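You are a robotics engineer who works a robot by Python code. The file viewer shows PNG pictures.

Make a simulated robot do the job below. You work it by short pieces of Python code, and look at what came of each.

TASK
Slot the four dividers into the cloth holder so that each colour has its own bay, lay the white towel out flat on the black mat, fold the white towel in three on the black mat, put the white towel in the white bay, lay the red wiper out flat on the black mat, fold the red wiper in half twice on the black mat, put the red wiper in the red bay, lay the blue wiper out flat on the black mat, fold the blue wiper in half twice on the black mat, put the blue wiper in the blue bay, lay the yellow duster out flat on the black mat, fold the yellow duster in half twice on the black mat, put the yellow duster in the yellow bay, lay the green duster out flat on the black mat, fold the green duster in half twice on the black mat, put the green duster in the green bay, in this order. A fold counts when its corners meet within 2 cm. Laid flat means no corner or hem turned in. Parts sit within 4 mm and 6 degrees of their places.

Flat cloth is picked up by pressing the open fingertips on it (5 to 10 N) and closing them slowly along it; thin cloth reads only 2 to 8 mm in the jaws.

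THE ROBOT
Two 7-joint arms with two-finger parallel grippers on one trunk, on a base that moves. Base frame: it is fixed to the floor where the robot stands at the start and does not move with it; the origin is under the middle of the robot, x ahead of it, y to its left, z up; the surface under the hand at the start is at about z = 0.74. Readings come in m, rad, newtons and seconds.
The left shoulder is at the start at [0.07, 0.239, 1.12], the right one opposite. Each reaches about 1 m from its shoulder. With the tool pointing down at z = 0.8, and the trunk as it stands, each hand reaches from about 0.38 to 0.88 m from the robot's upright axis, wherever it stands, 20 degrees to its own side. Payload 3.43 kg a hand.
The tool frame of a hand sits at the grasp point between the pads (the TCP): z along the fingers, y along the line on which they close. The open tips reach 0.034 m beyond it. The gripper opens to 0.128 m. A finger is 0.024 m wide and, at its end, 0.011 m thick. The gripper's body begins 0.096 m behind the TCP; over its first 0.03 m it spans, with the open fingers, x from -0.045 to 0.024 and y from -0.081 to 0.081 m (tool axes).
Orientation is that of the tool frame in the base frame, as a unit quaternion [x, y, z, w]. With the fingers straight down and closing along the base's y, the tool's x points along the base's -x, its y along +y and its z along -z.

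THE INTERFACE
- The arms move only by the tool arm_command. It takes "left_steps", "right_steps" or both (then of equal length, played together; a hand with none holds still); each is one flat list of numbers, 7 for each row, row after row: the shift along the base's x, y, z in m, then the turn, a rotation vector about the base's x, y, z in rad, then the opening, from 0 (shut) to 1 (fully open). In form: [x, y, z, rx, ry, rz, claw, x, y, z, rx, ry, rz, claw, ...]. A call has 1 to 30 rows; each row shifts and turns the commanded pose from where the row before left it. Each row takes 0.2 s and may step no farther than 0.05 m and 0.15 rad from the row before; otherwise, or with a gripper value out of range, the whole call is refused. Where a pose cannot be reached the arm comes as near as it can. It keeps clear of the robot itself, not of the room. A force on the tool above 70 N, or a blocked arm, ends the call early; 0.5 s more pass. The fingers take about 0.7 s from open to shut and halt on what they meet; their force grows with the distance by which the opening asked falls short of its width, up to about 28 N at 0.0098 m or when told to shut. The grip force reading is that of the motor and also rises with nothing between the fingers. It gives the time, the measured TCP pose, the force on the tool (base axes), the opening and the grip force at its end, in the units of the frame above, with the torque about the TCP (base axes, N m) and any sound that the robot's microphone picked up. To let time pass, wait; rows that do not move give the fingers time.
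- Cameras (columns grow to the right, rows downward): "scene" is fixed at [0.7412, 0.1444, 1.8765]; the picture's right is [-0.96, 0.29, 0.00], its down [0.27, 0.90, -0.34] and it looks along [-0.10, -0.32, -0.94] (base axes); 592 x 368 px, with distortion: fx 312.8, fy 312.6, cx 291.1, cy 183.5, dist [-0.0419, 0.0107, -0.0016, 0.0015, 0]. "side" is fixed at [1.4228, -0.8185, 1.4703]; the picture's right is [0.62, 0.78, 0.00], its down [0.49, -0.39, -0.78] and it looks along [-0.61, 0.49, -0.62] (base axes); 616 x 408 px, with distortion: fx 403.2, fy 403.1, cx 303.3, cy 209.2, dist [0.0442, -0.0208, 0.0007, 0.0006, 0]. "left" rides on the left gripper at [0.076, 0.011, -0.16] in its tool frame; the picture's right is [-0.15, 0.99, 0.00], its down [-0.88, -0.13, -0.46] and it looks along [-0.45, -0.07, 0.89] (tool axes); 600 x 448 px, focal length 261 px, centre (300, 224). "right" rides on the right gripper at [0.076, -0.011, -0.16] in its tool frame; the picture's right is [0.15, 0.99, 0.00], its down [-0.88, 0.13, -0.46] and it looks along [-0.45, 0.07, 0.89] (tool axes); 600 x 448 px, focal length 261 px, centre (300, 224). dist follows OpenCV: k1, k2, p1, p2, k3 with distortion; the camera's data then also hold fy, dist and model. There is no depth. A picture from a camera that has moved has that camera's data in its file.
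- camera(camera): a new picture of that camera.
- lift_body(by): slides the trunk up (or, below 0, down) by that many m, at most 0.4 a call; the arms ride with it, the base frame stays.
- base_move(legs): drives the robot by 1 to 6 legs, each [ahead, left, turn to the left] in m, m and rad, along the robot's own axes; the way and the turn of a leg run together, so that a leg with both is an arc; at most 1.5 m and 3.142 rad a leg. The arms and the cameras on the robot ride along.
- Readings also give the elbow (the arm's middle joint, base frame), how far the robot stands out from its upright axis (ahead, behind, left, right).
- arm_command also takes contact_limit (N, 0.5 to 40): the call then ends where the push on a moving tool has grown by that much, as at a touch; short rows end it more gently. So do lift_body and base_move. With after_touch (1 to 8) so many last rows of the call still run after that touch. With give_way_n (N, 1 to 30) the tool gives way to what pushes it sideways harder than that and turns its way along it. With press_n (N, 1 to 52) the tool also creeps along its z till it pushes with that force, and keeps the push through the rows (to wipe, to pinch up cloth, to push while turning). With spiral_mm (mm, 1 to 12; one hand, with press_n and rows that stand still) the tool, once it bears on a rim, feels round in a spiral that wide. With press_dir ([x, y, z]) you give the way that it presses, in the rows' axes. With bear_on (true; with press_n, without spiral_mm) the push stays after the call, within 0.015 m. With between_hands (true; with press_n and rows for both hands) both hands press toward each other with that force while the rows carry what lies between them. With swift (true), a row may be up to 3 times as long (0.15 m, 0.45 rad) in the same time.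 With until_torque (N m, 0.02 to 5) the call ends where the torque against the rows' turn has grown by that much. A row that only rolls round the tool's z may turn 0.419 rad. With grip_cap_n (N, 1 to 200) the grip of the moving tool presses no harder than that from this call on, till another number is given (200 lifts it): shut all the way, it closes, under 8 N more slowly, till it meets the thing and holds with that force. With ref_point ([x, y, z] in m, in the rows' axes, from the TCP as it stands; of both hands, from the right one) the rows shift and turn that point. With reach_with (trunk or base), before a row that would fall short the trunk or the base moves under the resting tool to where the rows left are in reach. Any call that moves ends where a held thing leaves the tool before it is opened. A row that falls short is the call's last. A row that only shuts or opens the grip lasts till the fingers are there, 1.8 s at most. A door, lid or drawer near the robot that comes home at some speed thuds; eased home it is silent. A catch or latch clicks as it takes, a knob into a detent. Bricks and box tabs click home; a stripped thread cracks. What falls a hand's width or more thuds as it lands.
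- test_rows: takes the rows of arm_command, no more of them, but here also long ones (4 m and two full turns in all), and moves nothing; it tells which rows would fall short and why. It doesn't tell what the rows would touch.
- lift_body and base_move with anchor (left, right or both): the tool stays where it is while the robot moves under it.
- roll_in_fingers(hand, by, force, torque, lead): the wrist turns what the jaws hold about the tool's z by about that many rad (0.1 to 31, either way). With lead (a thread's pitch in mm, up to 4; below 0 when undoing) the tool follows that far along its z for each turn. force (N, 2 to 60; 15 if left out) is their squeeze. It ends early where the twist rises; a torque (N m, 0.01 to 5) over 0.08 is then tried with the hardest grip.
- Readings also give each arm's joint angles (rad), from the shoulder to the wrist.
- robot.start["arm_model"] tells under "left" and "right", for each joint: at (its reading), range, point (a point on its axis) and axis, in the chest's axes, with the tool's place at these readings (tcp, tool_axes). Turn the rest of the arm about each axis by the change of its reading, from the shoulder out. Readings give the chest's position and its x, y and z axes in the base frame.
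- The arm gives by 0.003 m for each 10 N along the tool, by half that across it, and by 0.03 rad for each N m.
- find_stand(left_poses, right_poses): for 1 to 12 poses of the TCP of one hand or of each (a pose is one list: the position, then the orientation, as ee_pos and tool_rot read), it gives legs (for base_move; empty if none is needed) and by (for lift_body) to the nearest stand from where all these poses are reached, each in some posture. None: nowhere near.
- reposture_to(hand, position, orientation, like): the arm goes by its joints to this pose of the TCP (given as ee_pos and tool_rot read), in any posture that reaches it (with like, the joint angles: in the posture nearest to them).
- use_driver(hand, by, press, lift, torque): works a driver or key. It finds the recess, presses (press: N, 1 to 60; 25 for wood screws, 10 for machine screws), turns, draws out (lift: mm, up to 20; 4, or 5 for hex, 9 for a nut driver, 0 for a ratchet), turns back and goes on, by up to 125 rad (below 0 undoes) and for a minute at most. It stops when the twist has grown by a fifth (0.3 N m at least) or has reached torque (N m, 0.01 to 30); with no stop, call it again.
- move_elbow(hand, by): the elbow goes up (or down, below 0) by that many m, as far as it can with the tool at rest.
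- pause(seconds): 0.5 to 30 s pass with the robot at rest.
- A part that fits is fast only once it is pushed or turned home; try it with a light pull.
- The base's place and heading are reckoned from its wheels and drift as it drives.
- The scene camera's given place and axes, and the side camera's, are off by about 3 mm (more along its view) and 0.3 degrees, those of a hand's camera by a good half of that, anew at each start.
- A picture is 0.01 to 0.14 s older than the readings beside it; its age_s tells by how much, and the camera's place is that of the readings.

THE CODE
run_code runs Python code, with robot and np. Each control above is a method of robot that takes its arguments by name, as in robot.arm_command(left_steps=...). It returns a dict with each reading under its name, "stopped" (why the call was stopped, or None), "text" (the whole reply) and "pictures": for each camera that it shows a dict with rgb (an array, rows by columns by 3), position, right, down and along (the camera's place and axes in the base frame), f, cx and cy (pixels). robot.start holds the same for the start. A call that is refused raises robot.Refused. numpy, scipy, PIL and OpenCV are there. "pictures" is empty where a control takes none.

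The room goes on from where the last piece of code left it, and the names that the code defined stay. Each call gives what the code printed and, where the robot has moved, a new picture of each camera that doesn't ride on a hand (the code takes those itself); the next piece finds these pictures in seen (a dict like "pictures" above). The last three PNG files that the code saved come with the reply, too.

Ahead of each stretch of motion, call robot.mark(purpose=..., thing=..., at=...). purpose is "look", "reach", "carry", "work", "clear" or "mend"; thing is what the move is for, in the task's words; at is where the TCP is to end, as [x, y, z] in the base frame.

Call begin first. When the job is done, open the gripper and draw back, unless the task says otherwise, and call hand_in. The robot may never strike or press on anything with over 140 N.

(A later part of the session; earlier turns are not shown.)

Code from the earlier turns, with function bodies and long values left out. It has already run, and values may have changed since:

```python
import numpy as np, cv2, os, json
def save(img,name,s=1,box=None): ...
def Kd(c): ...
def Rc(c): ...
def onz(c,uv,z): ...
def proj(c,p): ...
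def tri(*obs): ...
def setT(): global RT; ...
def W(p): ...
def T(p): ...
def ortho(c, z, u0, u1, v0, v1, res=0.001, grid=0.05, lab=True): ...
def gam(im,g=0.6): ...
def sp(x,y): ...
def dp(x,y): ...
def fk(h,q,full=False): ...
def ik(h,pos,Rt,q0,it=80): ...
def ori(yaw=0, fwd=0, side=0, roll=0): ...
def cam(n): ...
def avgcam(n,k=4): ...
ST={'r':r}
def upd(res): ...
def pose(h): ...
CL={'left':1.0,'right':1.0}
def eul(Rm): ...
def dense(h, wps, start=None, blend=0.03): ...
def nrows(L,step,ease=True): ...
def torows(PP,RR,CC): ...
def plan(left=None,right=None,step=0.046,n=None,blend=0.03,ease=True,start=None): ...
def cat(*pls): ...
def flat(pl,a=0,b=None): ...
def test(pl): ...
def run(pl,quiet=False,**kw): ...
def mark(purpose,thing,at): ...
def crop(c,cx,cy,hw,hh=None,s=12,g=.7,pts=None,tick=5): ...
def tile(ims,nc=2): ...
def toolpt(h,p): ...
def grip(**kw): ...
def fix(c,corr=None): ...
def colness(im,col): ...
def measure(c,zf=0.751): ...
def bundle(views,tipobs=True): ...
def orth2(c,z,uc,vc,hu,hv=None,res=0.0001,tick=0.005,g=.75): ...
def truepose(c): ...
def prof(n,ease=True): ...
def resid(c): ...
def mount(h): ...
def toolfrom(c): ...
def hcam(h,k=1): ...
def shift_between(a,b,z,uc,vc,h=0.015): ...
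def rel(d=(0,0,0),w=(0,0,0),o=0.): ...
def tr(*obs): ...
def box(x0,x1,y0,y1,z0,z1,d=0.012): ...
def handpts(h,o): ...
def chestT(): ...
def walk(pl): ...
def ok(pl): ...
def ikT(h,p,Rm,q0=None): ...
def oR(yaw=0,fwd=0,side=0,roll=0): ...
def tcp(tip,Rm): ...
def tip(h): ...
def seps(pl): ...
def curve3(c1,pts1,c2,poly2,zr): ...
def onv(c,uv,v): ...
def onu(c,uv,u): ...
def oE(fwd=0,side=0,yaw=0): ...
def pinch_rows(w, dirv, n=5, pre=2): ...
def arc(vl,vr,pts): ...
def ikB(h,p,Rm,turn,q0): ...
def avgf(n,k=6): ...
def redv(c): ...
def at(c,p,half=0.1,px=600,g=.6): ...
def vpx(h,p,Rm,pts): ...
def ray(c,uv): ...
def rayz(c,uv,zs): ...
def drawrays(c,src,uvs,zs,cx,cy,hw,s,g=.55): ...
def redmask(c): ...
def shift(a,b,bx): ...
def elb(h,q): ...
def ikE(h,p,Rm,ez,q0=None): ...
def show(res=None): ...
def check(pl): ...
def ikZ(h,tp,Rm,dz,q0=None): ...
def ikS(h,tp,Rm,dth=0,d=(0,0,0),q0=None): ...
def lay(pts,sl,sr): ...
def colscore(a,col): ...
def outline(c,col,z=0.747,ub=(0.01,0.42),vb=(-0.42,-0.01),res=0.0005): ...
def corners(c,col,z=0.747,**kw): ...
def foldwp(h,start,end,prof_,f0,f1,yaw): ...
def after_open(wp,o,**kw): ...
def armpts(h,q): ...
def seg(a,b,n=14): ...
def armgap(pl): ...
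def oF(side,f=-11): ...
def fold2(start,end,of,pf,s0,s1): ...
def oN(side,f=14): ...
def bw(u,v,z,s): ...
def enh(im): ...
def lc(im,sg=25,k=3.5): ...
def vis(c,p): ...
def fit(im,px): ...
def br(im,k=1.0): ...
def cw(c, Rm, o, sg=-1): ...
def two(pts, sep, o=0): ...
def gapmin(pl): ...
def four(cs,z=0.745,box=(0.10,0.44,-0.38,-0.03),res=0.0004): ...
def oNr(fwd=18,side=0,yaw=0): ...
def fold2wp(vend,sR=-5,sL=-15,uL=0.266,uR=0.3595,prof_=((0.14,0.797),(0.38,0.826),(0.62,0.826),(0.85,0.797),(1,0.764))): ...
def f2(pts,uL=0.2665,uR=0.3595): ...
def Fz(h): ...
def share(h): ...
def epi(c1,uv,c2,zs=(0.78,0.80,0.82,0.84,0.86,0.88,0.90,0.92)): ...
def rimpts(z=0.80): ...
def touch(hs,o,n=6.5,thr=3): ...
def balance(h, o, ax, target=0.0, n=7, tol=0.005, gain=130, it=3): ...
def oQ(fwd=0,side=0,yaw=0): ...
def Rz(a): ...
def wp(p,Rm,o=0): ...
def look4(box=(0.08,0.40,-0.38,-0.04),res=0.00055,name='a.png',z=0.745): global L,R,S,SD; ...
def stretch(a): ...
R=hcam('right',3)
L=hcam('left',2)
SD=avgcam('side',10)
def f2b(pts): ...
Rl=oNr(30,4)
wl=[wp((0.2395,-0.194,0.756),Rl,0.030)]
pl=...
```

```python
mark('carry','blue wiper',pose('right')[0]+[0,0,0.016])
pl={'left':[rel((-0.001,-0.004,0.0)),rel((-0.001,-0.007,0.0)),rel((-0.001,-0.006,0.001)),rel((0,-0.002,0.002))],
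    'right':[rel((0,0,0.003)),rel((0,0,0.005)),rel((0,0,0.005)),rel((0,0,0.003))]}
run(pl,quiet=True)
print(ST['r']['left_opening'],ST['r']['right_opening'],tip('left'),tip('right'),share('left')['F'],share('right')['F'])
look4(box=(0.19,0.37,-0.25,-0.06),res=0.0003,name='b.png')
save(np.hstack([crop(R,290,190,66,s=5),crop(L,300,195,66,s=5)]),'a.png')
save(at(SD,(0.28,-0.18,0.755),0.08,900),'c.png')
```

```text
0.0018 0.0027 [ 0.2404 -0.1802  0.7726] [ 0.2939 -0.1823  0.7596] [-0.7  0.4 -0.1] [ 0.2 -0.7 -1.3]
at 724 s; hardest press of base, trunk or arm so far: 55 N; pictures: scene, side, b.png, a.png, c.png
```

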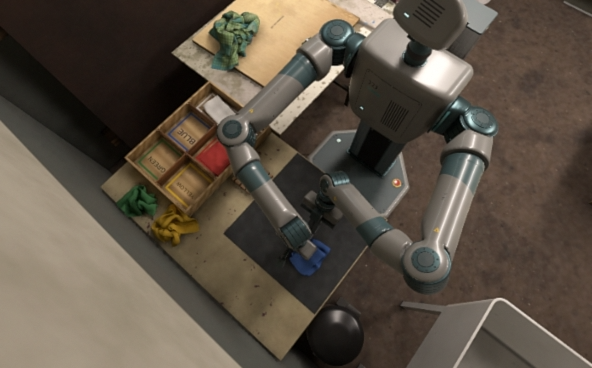

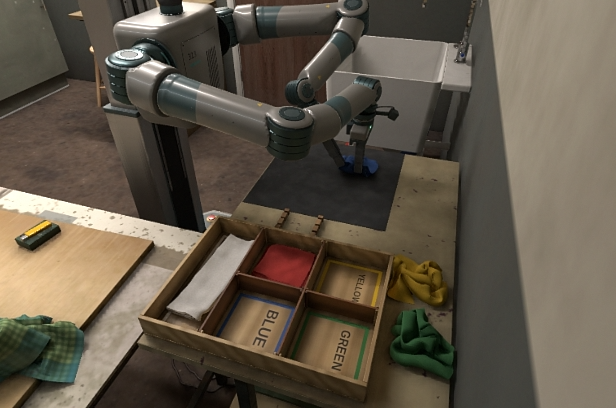

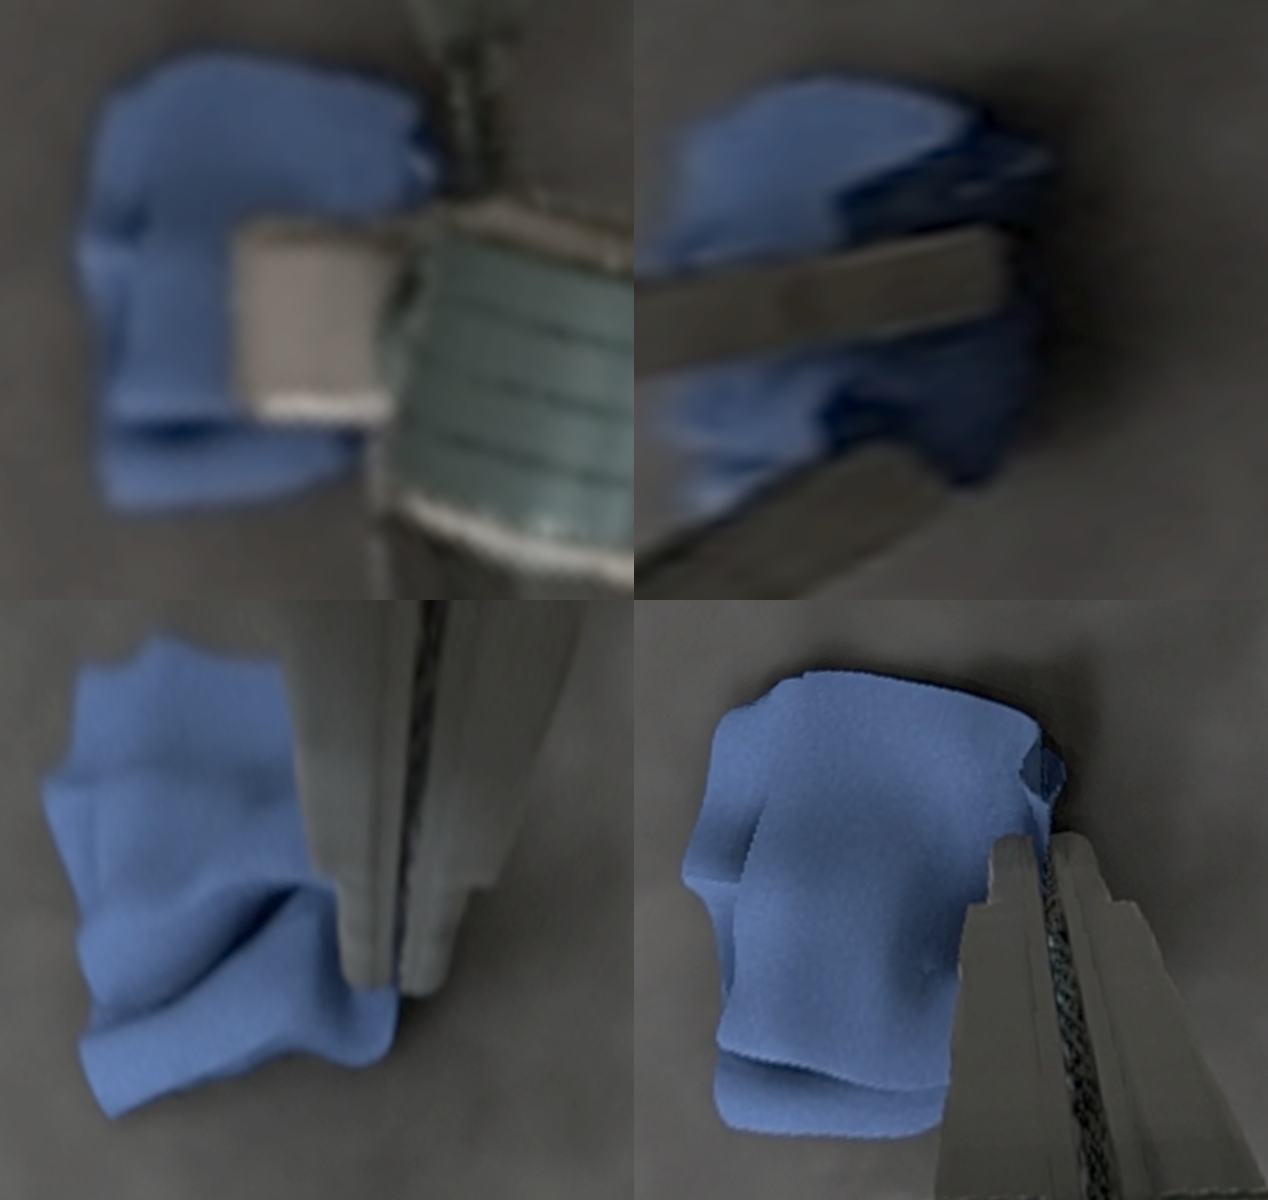

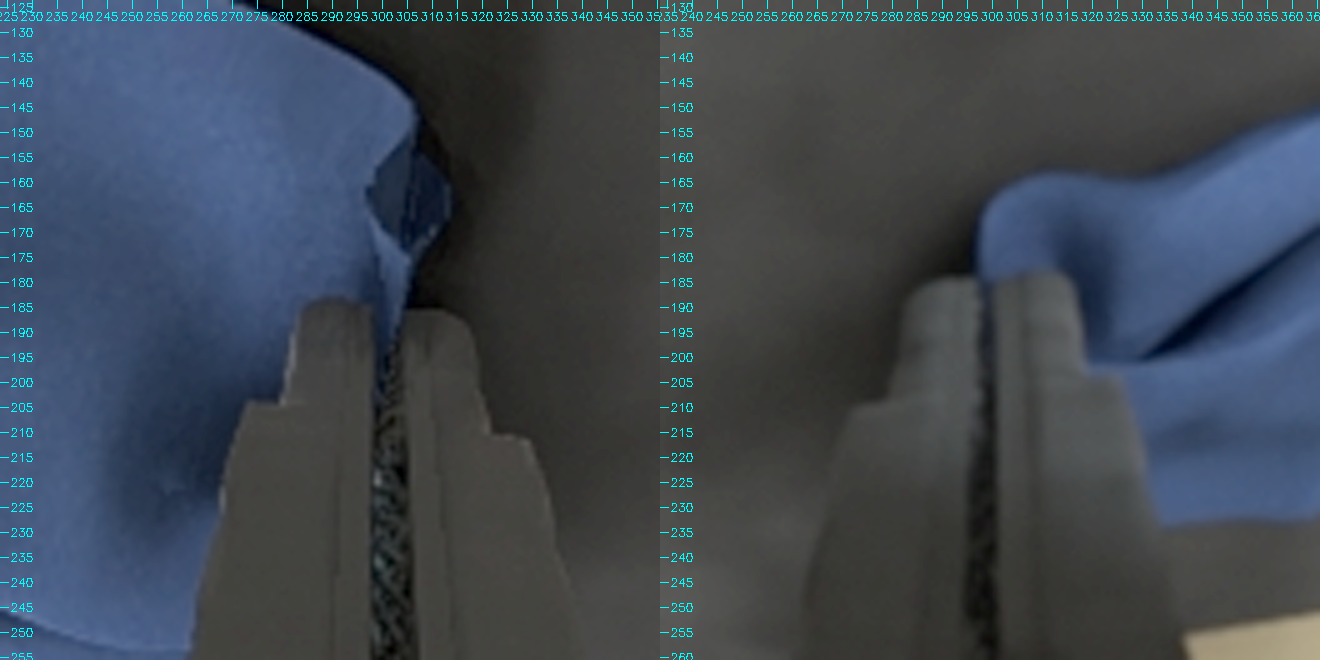

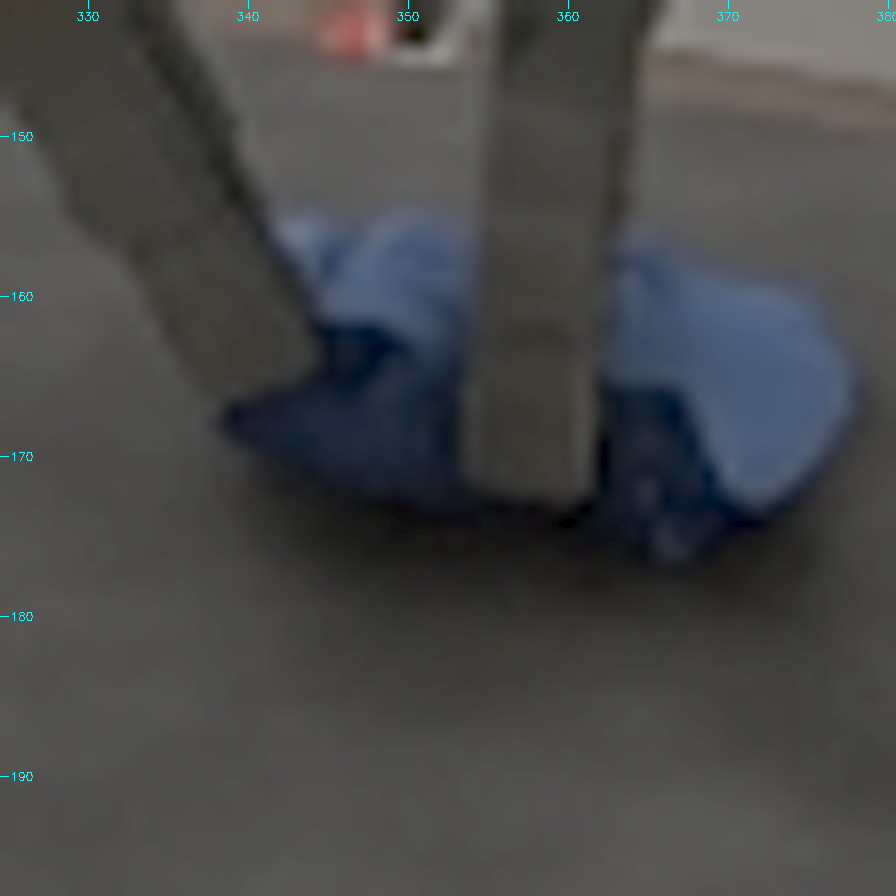

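```python
mark('carry','blue wiper',tcp((0.292,-0.165,0.825),oR(0,0,2)))
op={'left':[rel(o=0.010),rel((0,-0.001,0.001),o=0.018)],'right':[rel(),rel()]}
CLs=dict(CL); CL['left']=0.018/0.128
pL=pose('left')
wl=[wp((0.222,-0.181,0.800),oNr(30,4),0.018),wp((0.195,-0.12,0.83),oNr(24,0),0.021),wp((0.20,-0.02,0.85),ori(0,15,0,-25),0.021)]
wr=[wp((0.294,-0.181,0.768),oR(0,0,2.5)),wp((0.293,-0.175,0.795),oR(0,0,2.5)),wp((0.292,-0.165,0.825),oR(0,0,2))]
p2=plan(left=wl,right=wr,step=0.03,start={'left':(pL[0]+[0,-0.001,0.001],pL[1]),'right':pose('right')})
CL.update(CLs)
pl=cat(op,p2); print(len(pl['left']),ok(pl),gapmin(pl),armgap(pl).min())
run(pl,quiet=True)
print(ST['r']['right_opening'],tip('right'))
look4(box=(0.19,0.37,-0.25,-0.06),res=0.0003,name='b.png')
save(np.hstack([crop(R,280,170,88,s=4),cv2.resize(at(L,(0.28,-0.14,0.78),0.08,700),(704,704))]),'a.png')
save(at(SD,(0.28,-0.16,0.78),0.09,900),'c.png')
```

```text
hands apart (0.031, 1) max u {'left': 0.252, 'right': 0.395} body z {'left': 0.865, 'right': 0.886} finger z {'left': 0.765, 'right': 0.759}
 | right elbow z>=1.04 margin (0.42, 6) q [ 1.52  0.12 -1.51  1.49 -1.62  1.58  1.35] | left elbow z>=1.14 margin (0.11, 4) q [ 1.98  0.81 -2.06  2.34  1.38 -1.23  1.11]
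rows 13 | every row is in reach
13 True 0.0308126297969025 0.136
0.0026 [ 0.2918 -0.1645  0.8263]
at 728 s; hardest press of base, trunk or arm so far: 55 N; pictures: scene, side, b.png, a.png, c.png
```

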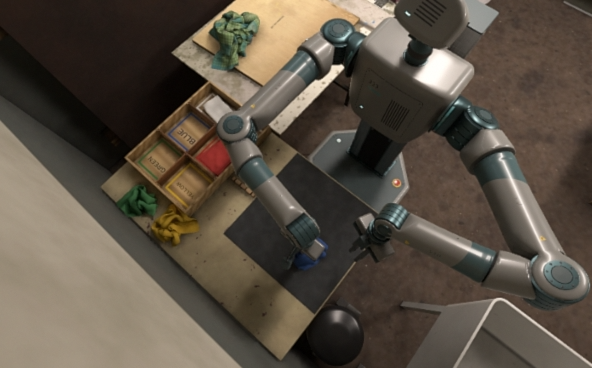

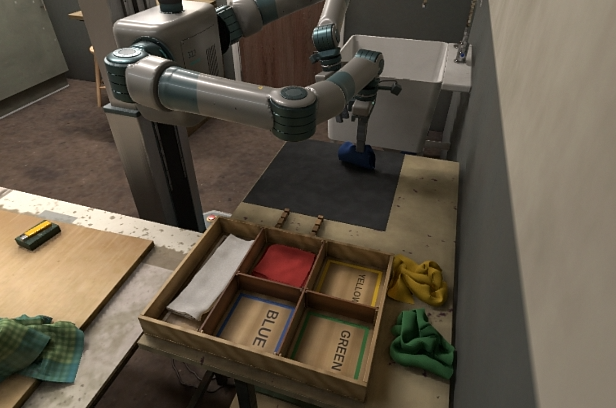

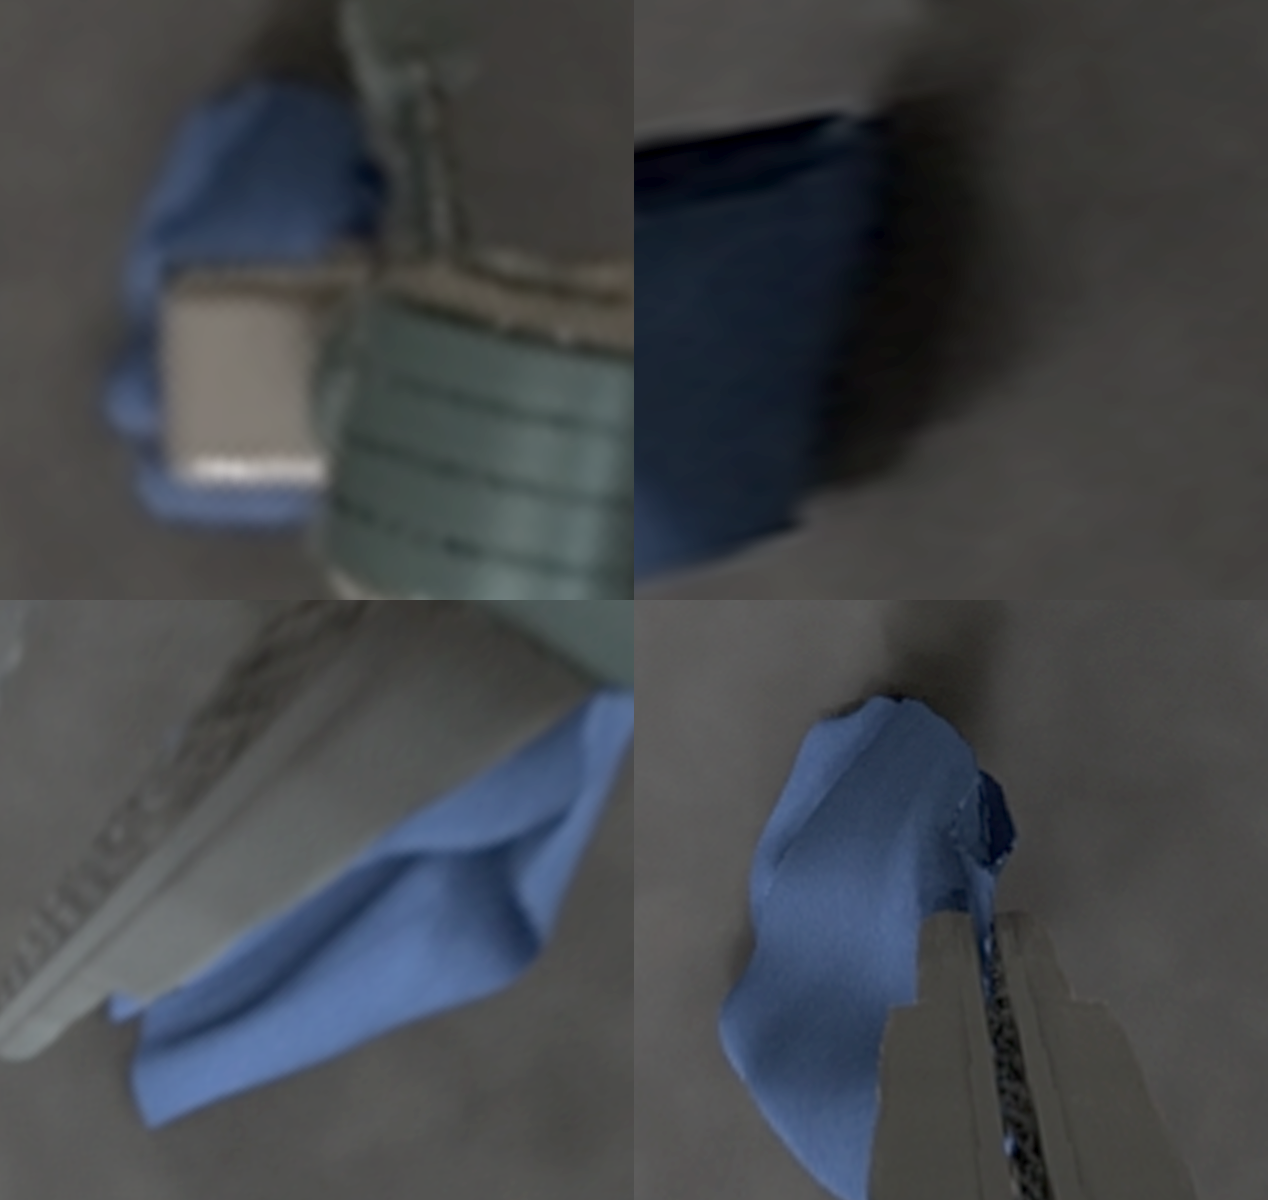

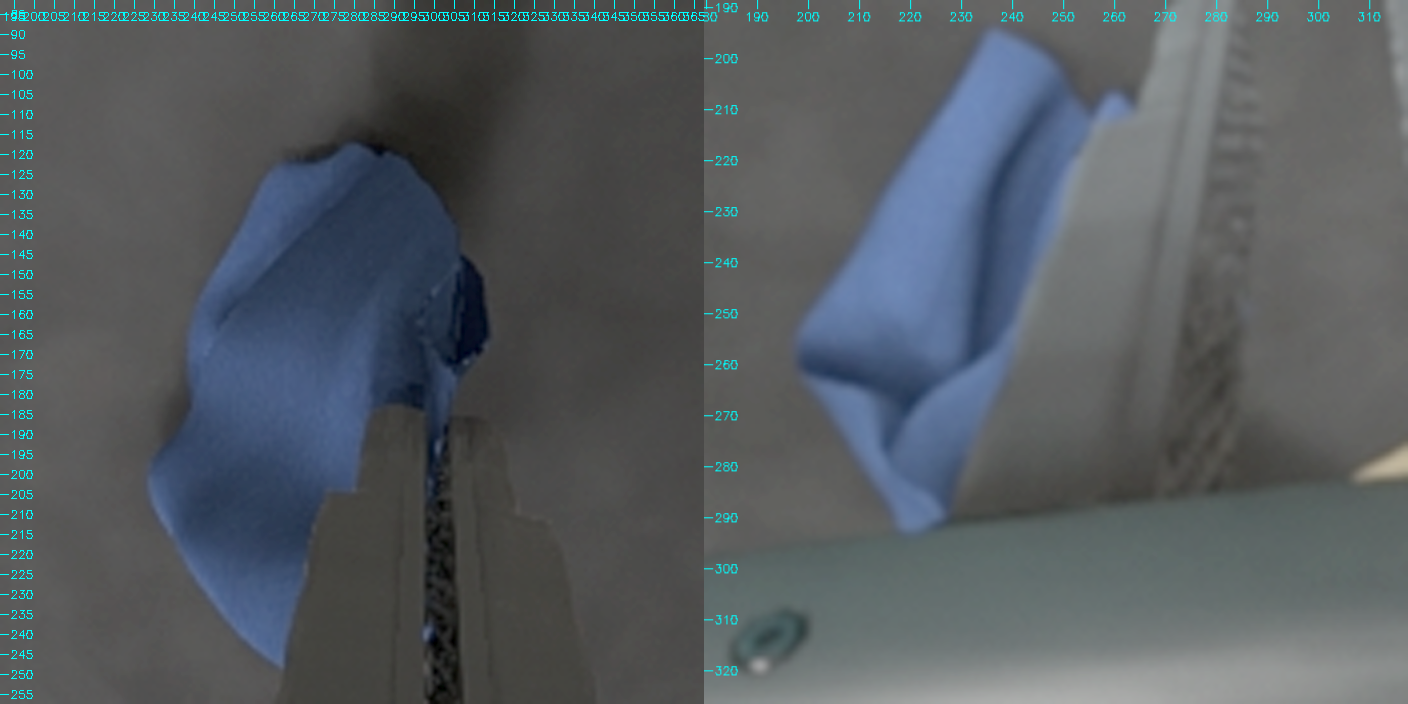

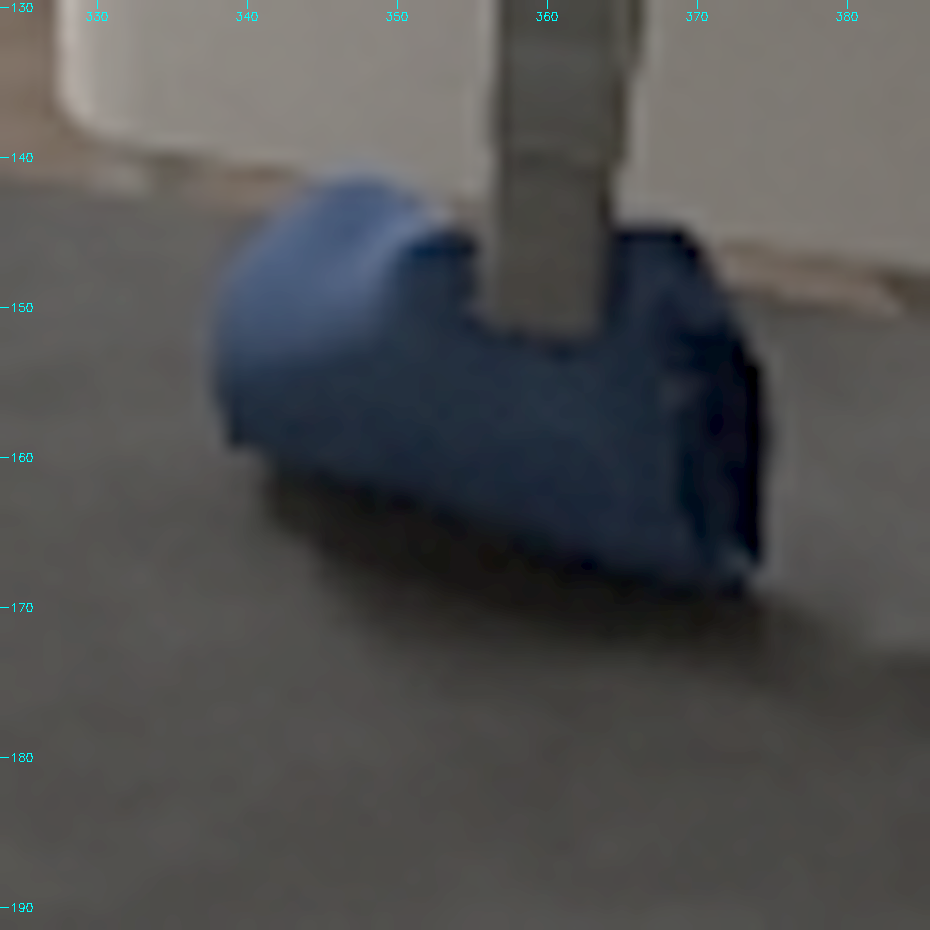

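```python
wr=[wp((0.288,-0.17,0.875),oR(0,0,2)),wp((0.27,-0.24,0.918),oR(0,0,3)),wp((0.245,-0.37,0.928),oR(0,0,4))]
pl=plan(right=wr,step=0.025); print(len(pl['right']),ok(pl))
mark('carry','blue wiper',wr[-1][0])
run(pl,quiet=True)
print(ST['r']['right_opening'],tip('right'))
S=avgcam('scene',4); SD=avgcam('side',8); L=hcam('left',2); R=hcam('right',3)
P=tip('right')+[0,0,-0.05]
save(np.hstack([crop(R,290,180,88,s=4),cv2.resize(at(SD,P,0.09,700),(704,704))]),'a.png')
save(np.hstack([cv2.resize(at(S,P,0.09,700),(704,704)),cv2.resize(gam(L['rgb'],.7),(943,704))]),'b.png')
for dz in (0,0.05,0.09,0.10,0.11,0.12): print(dz,proj(fix(SD),W(tip('right')+[0.03,0,-dz])).round(1))
```

```text
hands apart (0.057, 0) max u {'left': 0.239, 'right': 0.391} body z {'left': 0.957, 'right': 0.953} finger z {'left': 0.841, 'right': 0.826}
 | right elbow z>=1.08 margin (0.31, 6) q [ 1.61  0.62 -1.37  1.91 -1.44  1.7   1.3 ]
rows 13 | every row is in reach
13 True
0.0026 [ 0.2453 -0.3694  0.9285]
0 [341.5 152.5]
0.05 [340.4 168.6]
0.09 [339.5 180.9]
0.1 [339.3 183.8]
0.11 [339.1 186.8]
0.12 [338.9 189.7]
at 731 s; hardest press of base, trunk or arm so far: 55 N; pictures: scene, side, a.png, b.png
```

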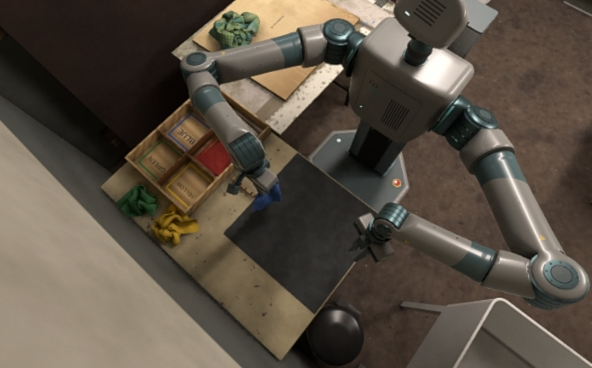

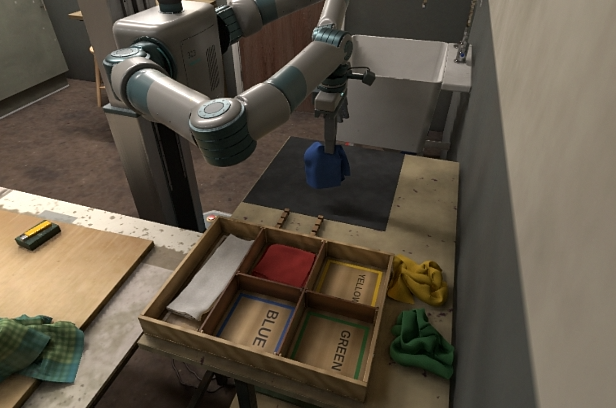

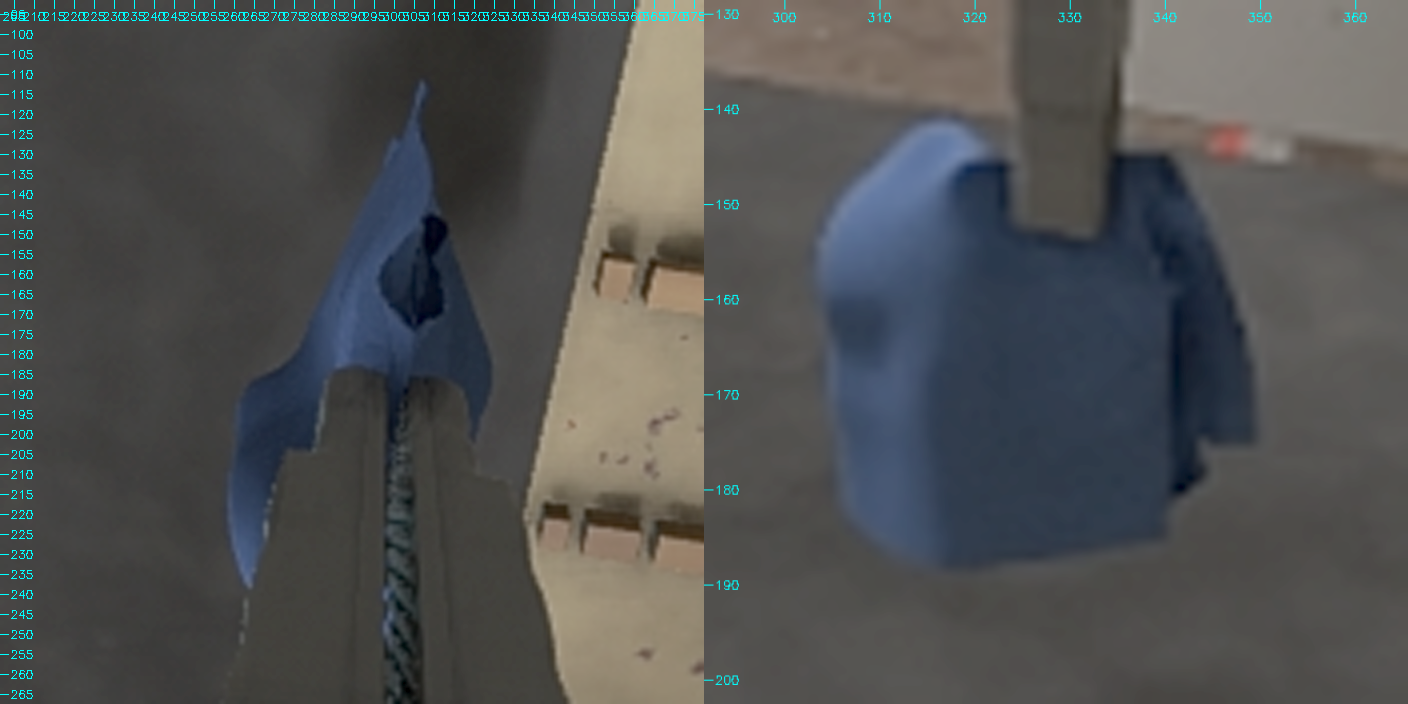

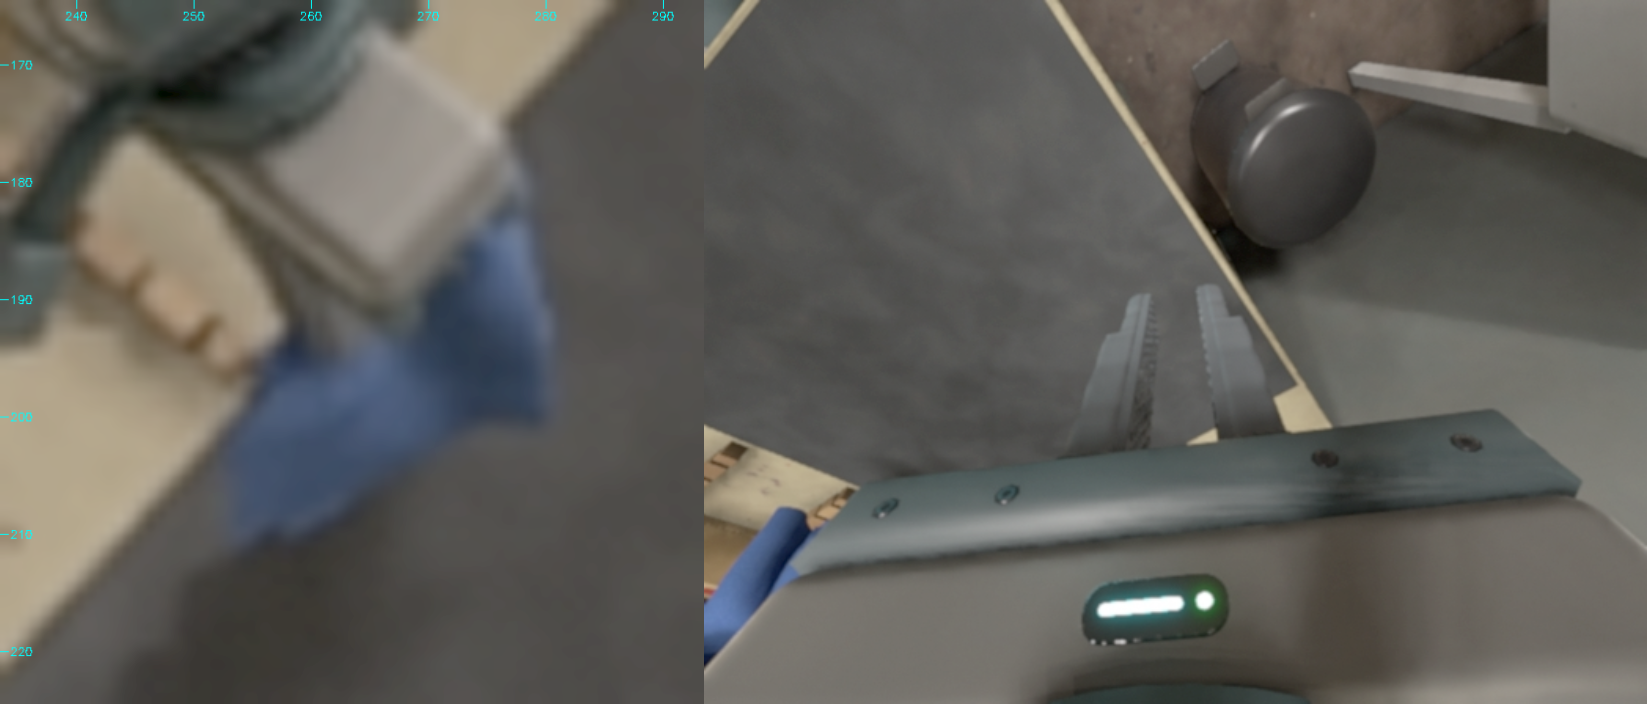

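```python
uB=0.224
pts=[(0.23,-0.52,0.930,4),(uB,-0.61,0.920,5),(uB,-0.68,0.888,7),(uB,-0.738,0.858,12),(uB,-0.778,0.835,16),(uB,-0.812,0.810,18),(uB,-0.835,0.788,16)]
wr=[bw(*p) for p in pts]
pl=plan(right=wr,step=0.024,blend=0.025); print(len(pl['right']),ok(pl))
```

```text
hands apart (0.188, 0) max u {'left': 0.239, 'right': 0.346} body z {'left': 0.957, 'right': 0.89} finger z {'left': 0.842, 'right': 0.784}
 | right elbow z>=1.08 margin (0.27, 6) q [ 1.3   1.32 -1.37  1.35 -1.34  1.49 -0.01]
rows 23 | every row is in reach
23 True
at 731 s; hardest press of base, trunk or arm so far: 55 N; pictures: scene, side
```

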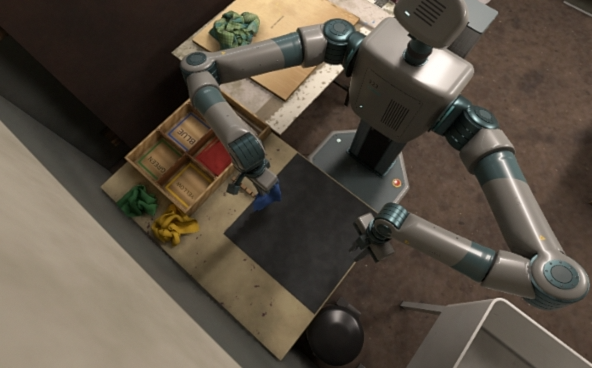

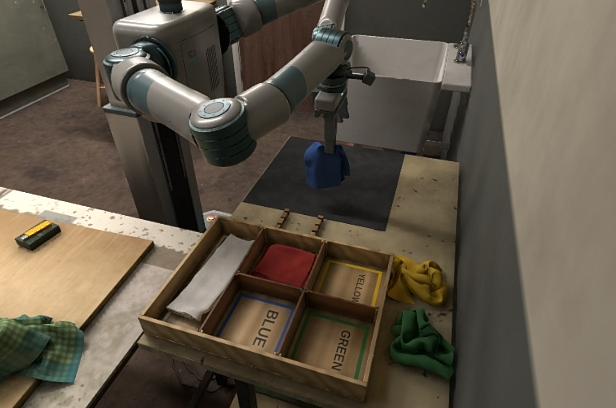

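```python
wr=[bw(*p) for p in pts[:5]]+[bw(uB,-0.80,0.819,17)]
pl=plan(right=wr,step=0.024,blend=0.025); print(len(pl['right']))
mark('carry','blue wiper',bw(uB,-0.856,0.764,8)[0])
run(pl,quiet=True)
def lookbay(P,half=0.11):
    global S,SD,R
    S=avgcam('scene',4); SD=avgcam('side',6); R=hcam('right',3)
    print(ST['r']['right_opening'],tip('right').round(4),share('right')['F'],ST['r']['stopped'])
    save(np.hstack([cv2.resize(at(R,P,half,700),(704,704)),cv2.resize(at(SD,P,half,700),(704,704))]),'a.png')
lookbay((0.215,-0.78,0.79))
```

```text
21
0.0026 [ 0.2235 -0.8006  0.8174] [ 1.  -0.2 -0.8] None
at 736 s; hardest press of base, trunk or arm so far: 55 N; pictures: scene, side, a.png
```

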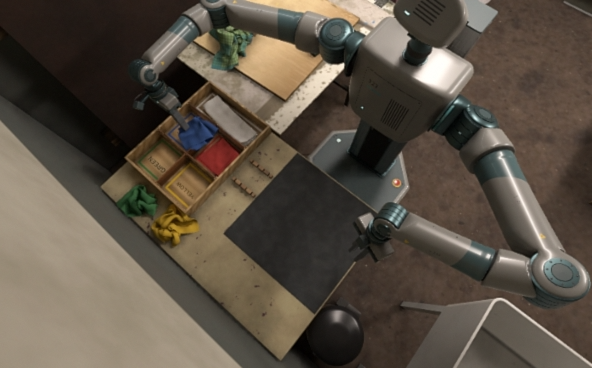

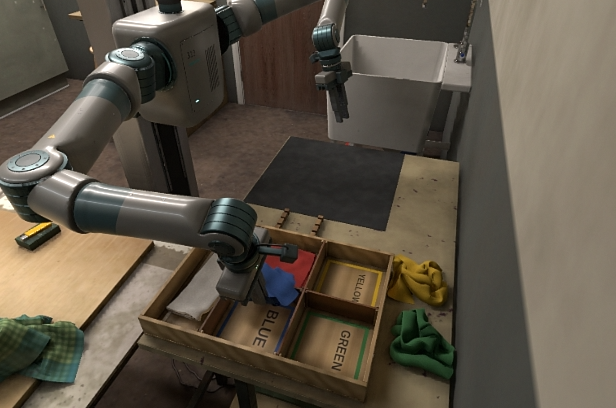

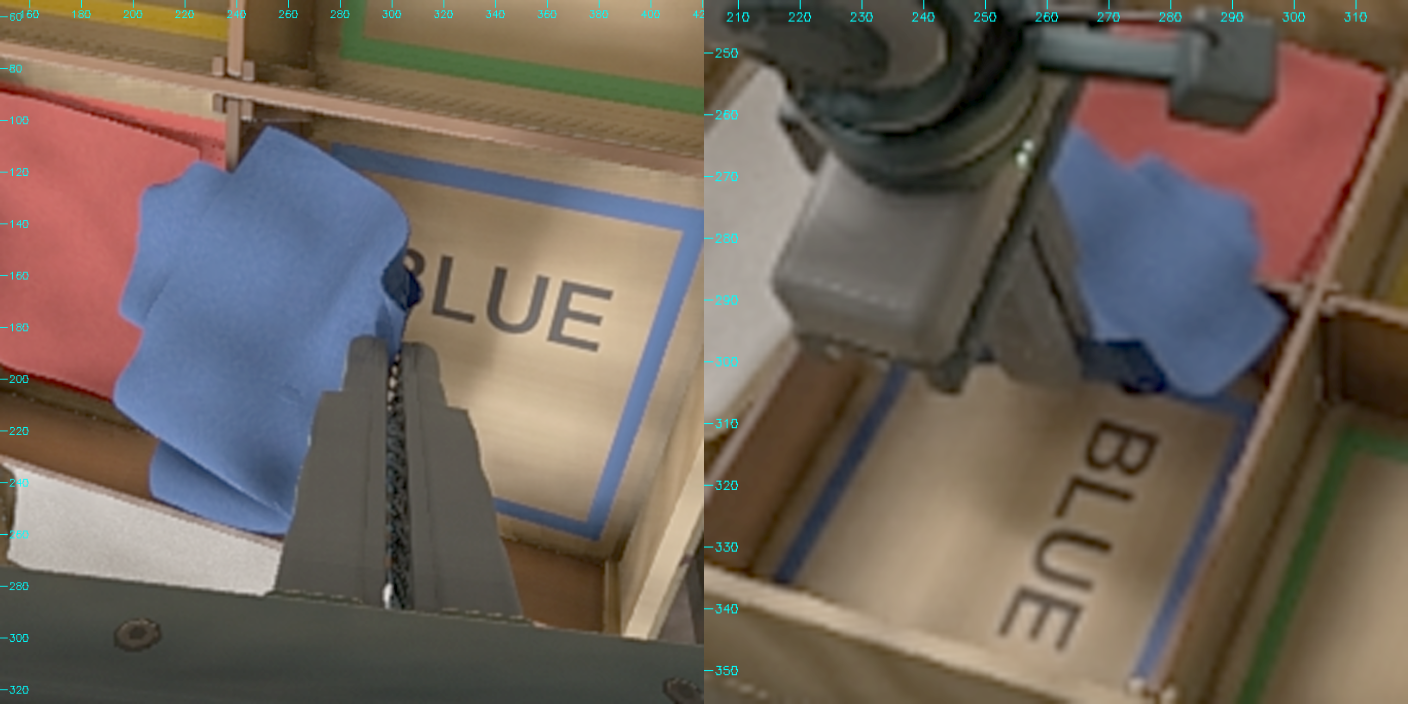

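```python
save(np.hstack([gam(ortho(fix(c),0.805,0.12,0.31,-0.86,-0.67,0.0003,0.02),.7) for c in (R,SD,S)]),'a.png')
save(stretch(crop(R,255,175,75,s=7,tick=10)),'b.png')
```

```text
at 736 s; hardest press of base, trunk or arm so far: 55 N; pictures: a.png, b.png
```

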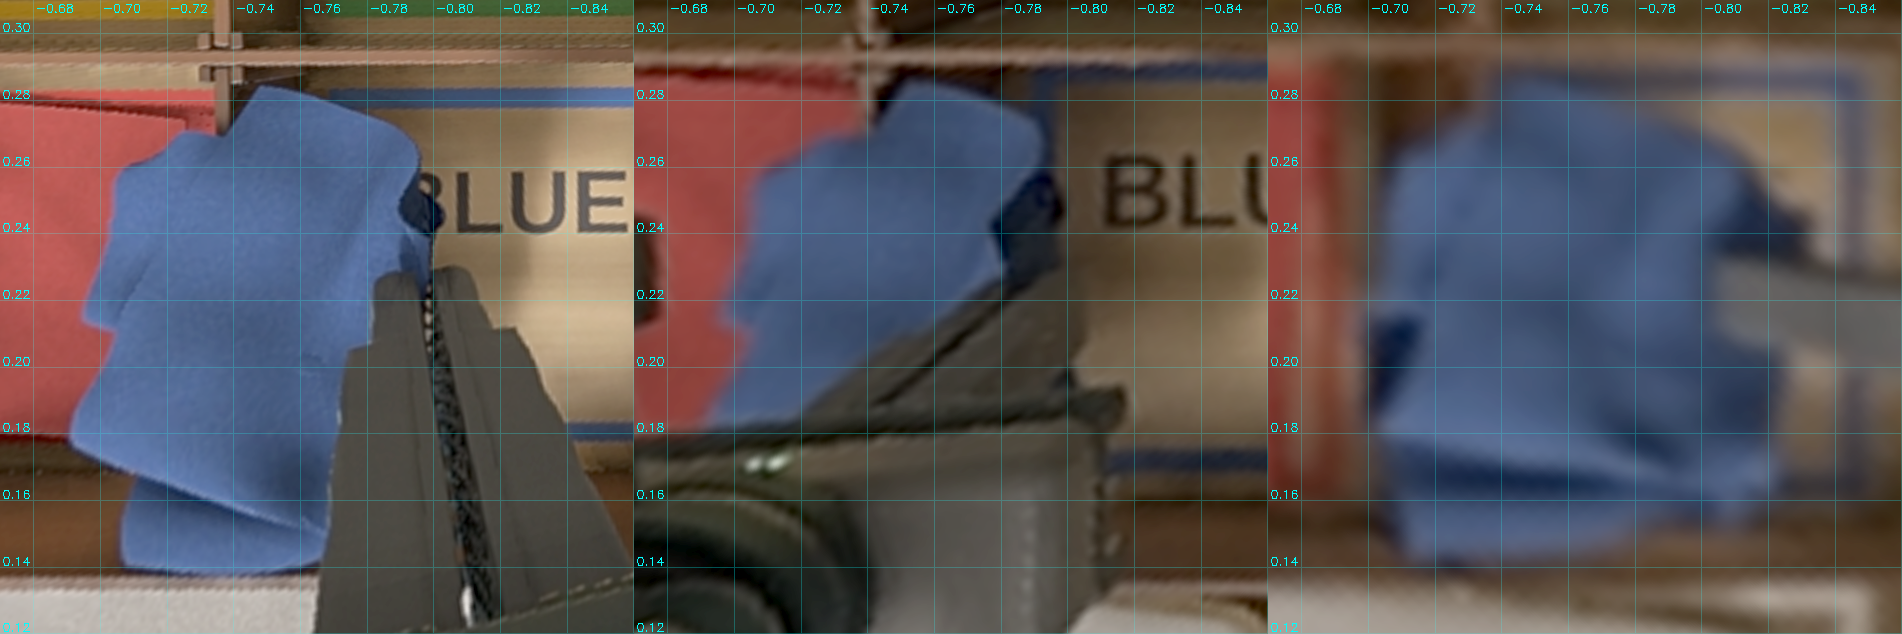

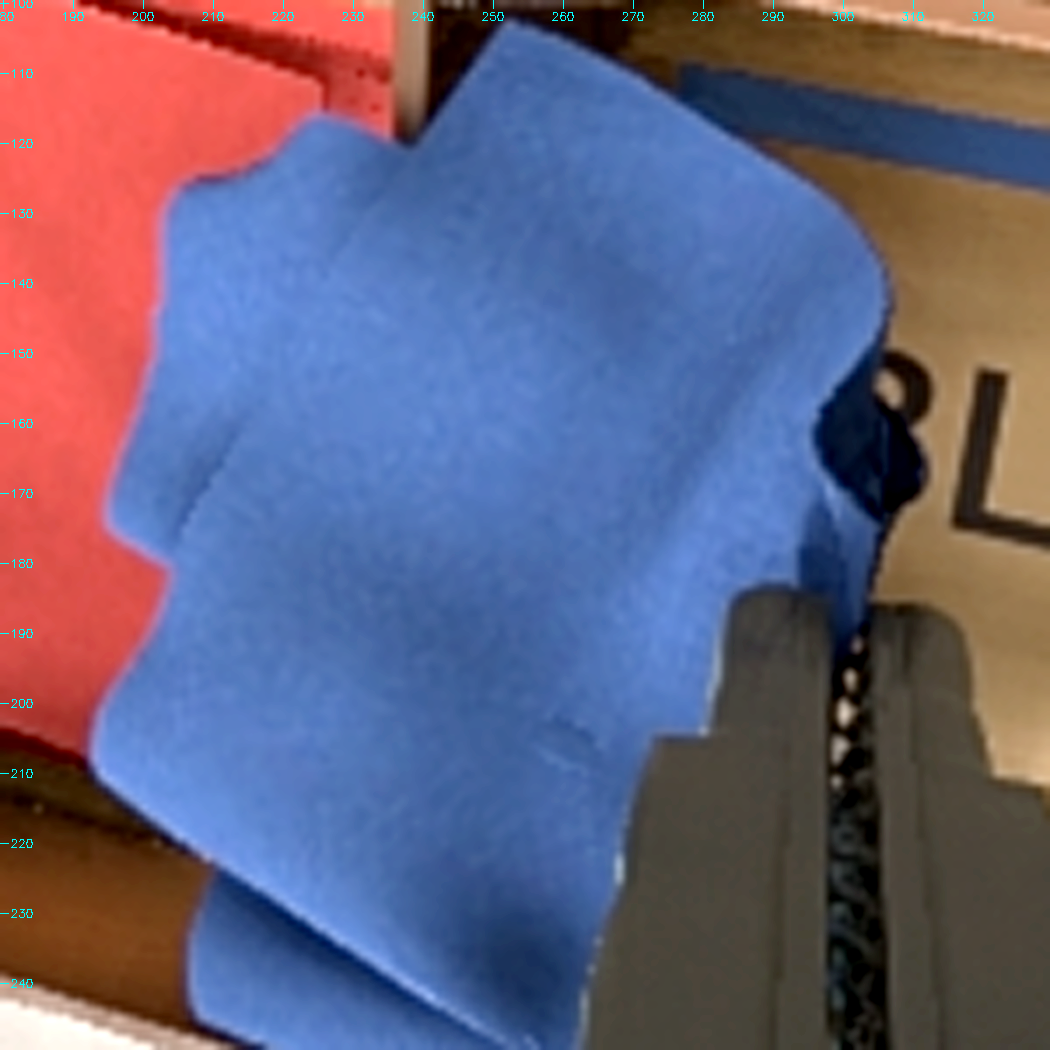

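```python
uB=0.228
wr=[bw(uB,-0.822,0.802,18),bw(uB,-0.842,0.783,16),bw(uB,-0.852,0.769,12),bw(uB,-0.856,0.762,8)]
pl=plan(right=wr,step=0.014,blend=0.02); print(len(pl['right']),ok(pl))
run(pl,quiet=True)
lookbay((0.215,-0.81,0.76))
save(np.hstack([gam(ortho(fix(c),0.757,0.12,0.31,-0.91,-0.72,0.0003,0.02),.7) for c in (R,S)]),'b.png')
```

```text
hands apart (0.643, 0) max u {'left': 0.238, 'right': 0.328} body z {'left': 0.958, 'right': 0.879} finger z {'left': 0.843, 'right': 0.76}
 | right elbow z>=1.07 margin (0.48, 6) q [ 1.27  1.31 -1.38  1.38 -1.49  1.45  0.04]
rows 9 | every row is in reach
9 True
0.0026 [ 0.2277 -0.8557  0.7641] [-0.1 -0.2  0.5] None
at 739 s; hardest press of base, trunk or arm so far: 55 N; pictures: scene, side, a.png, b.png
```

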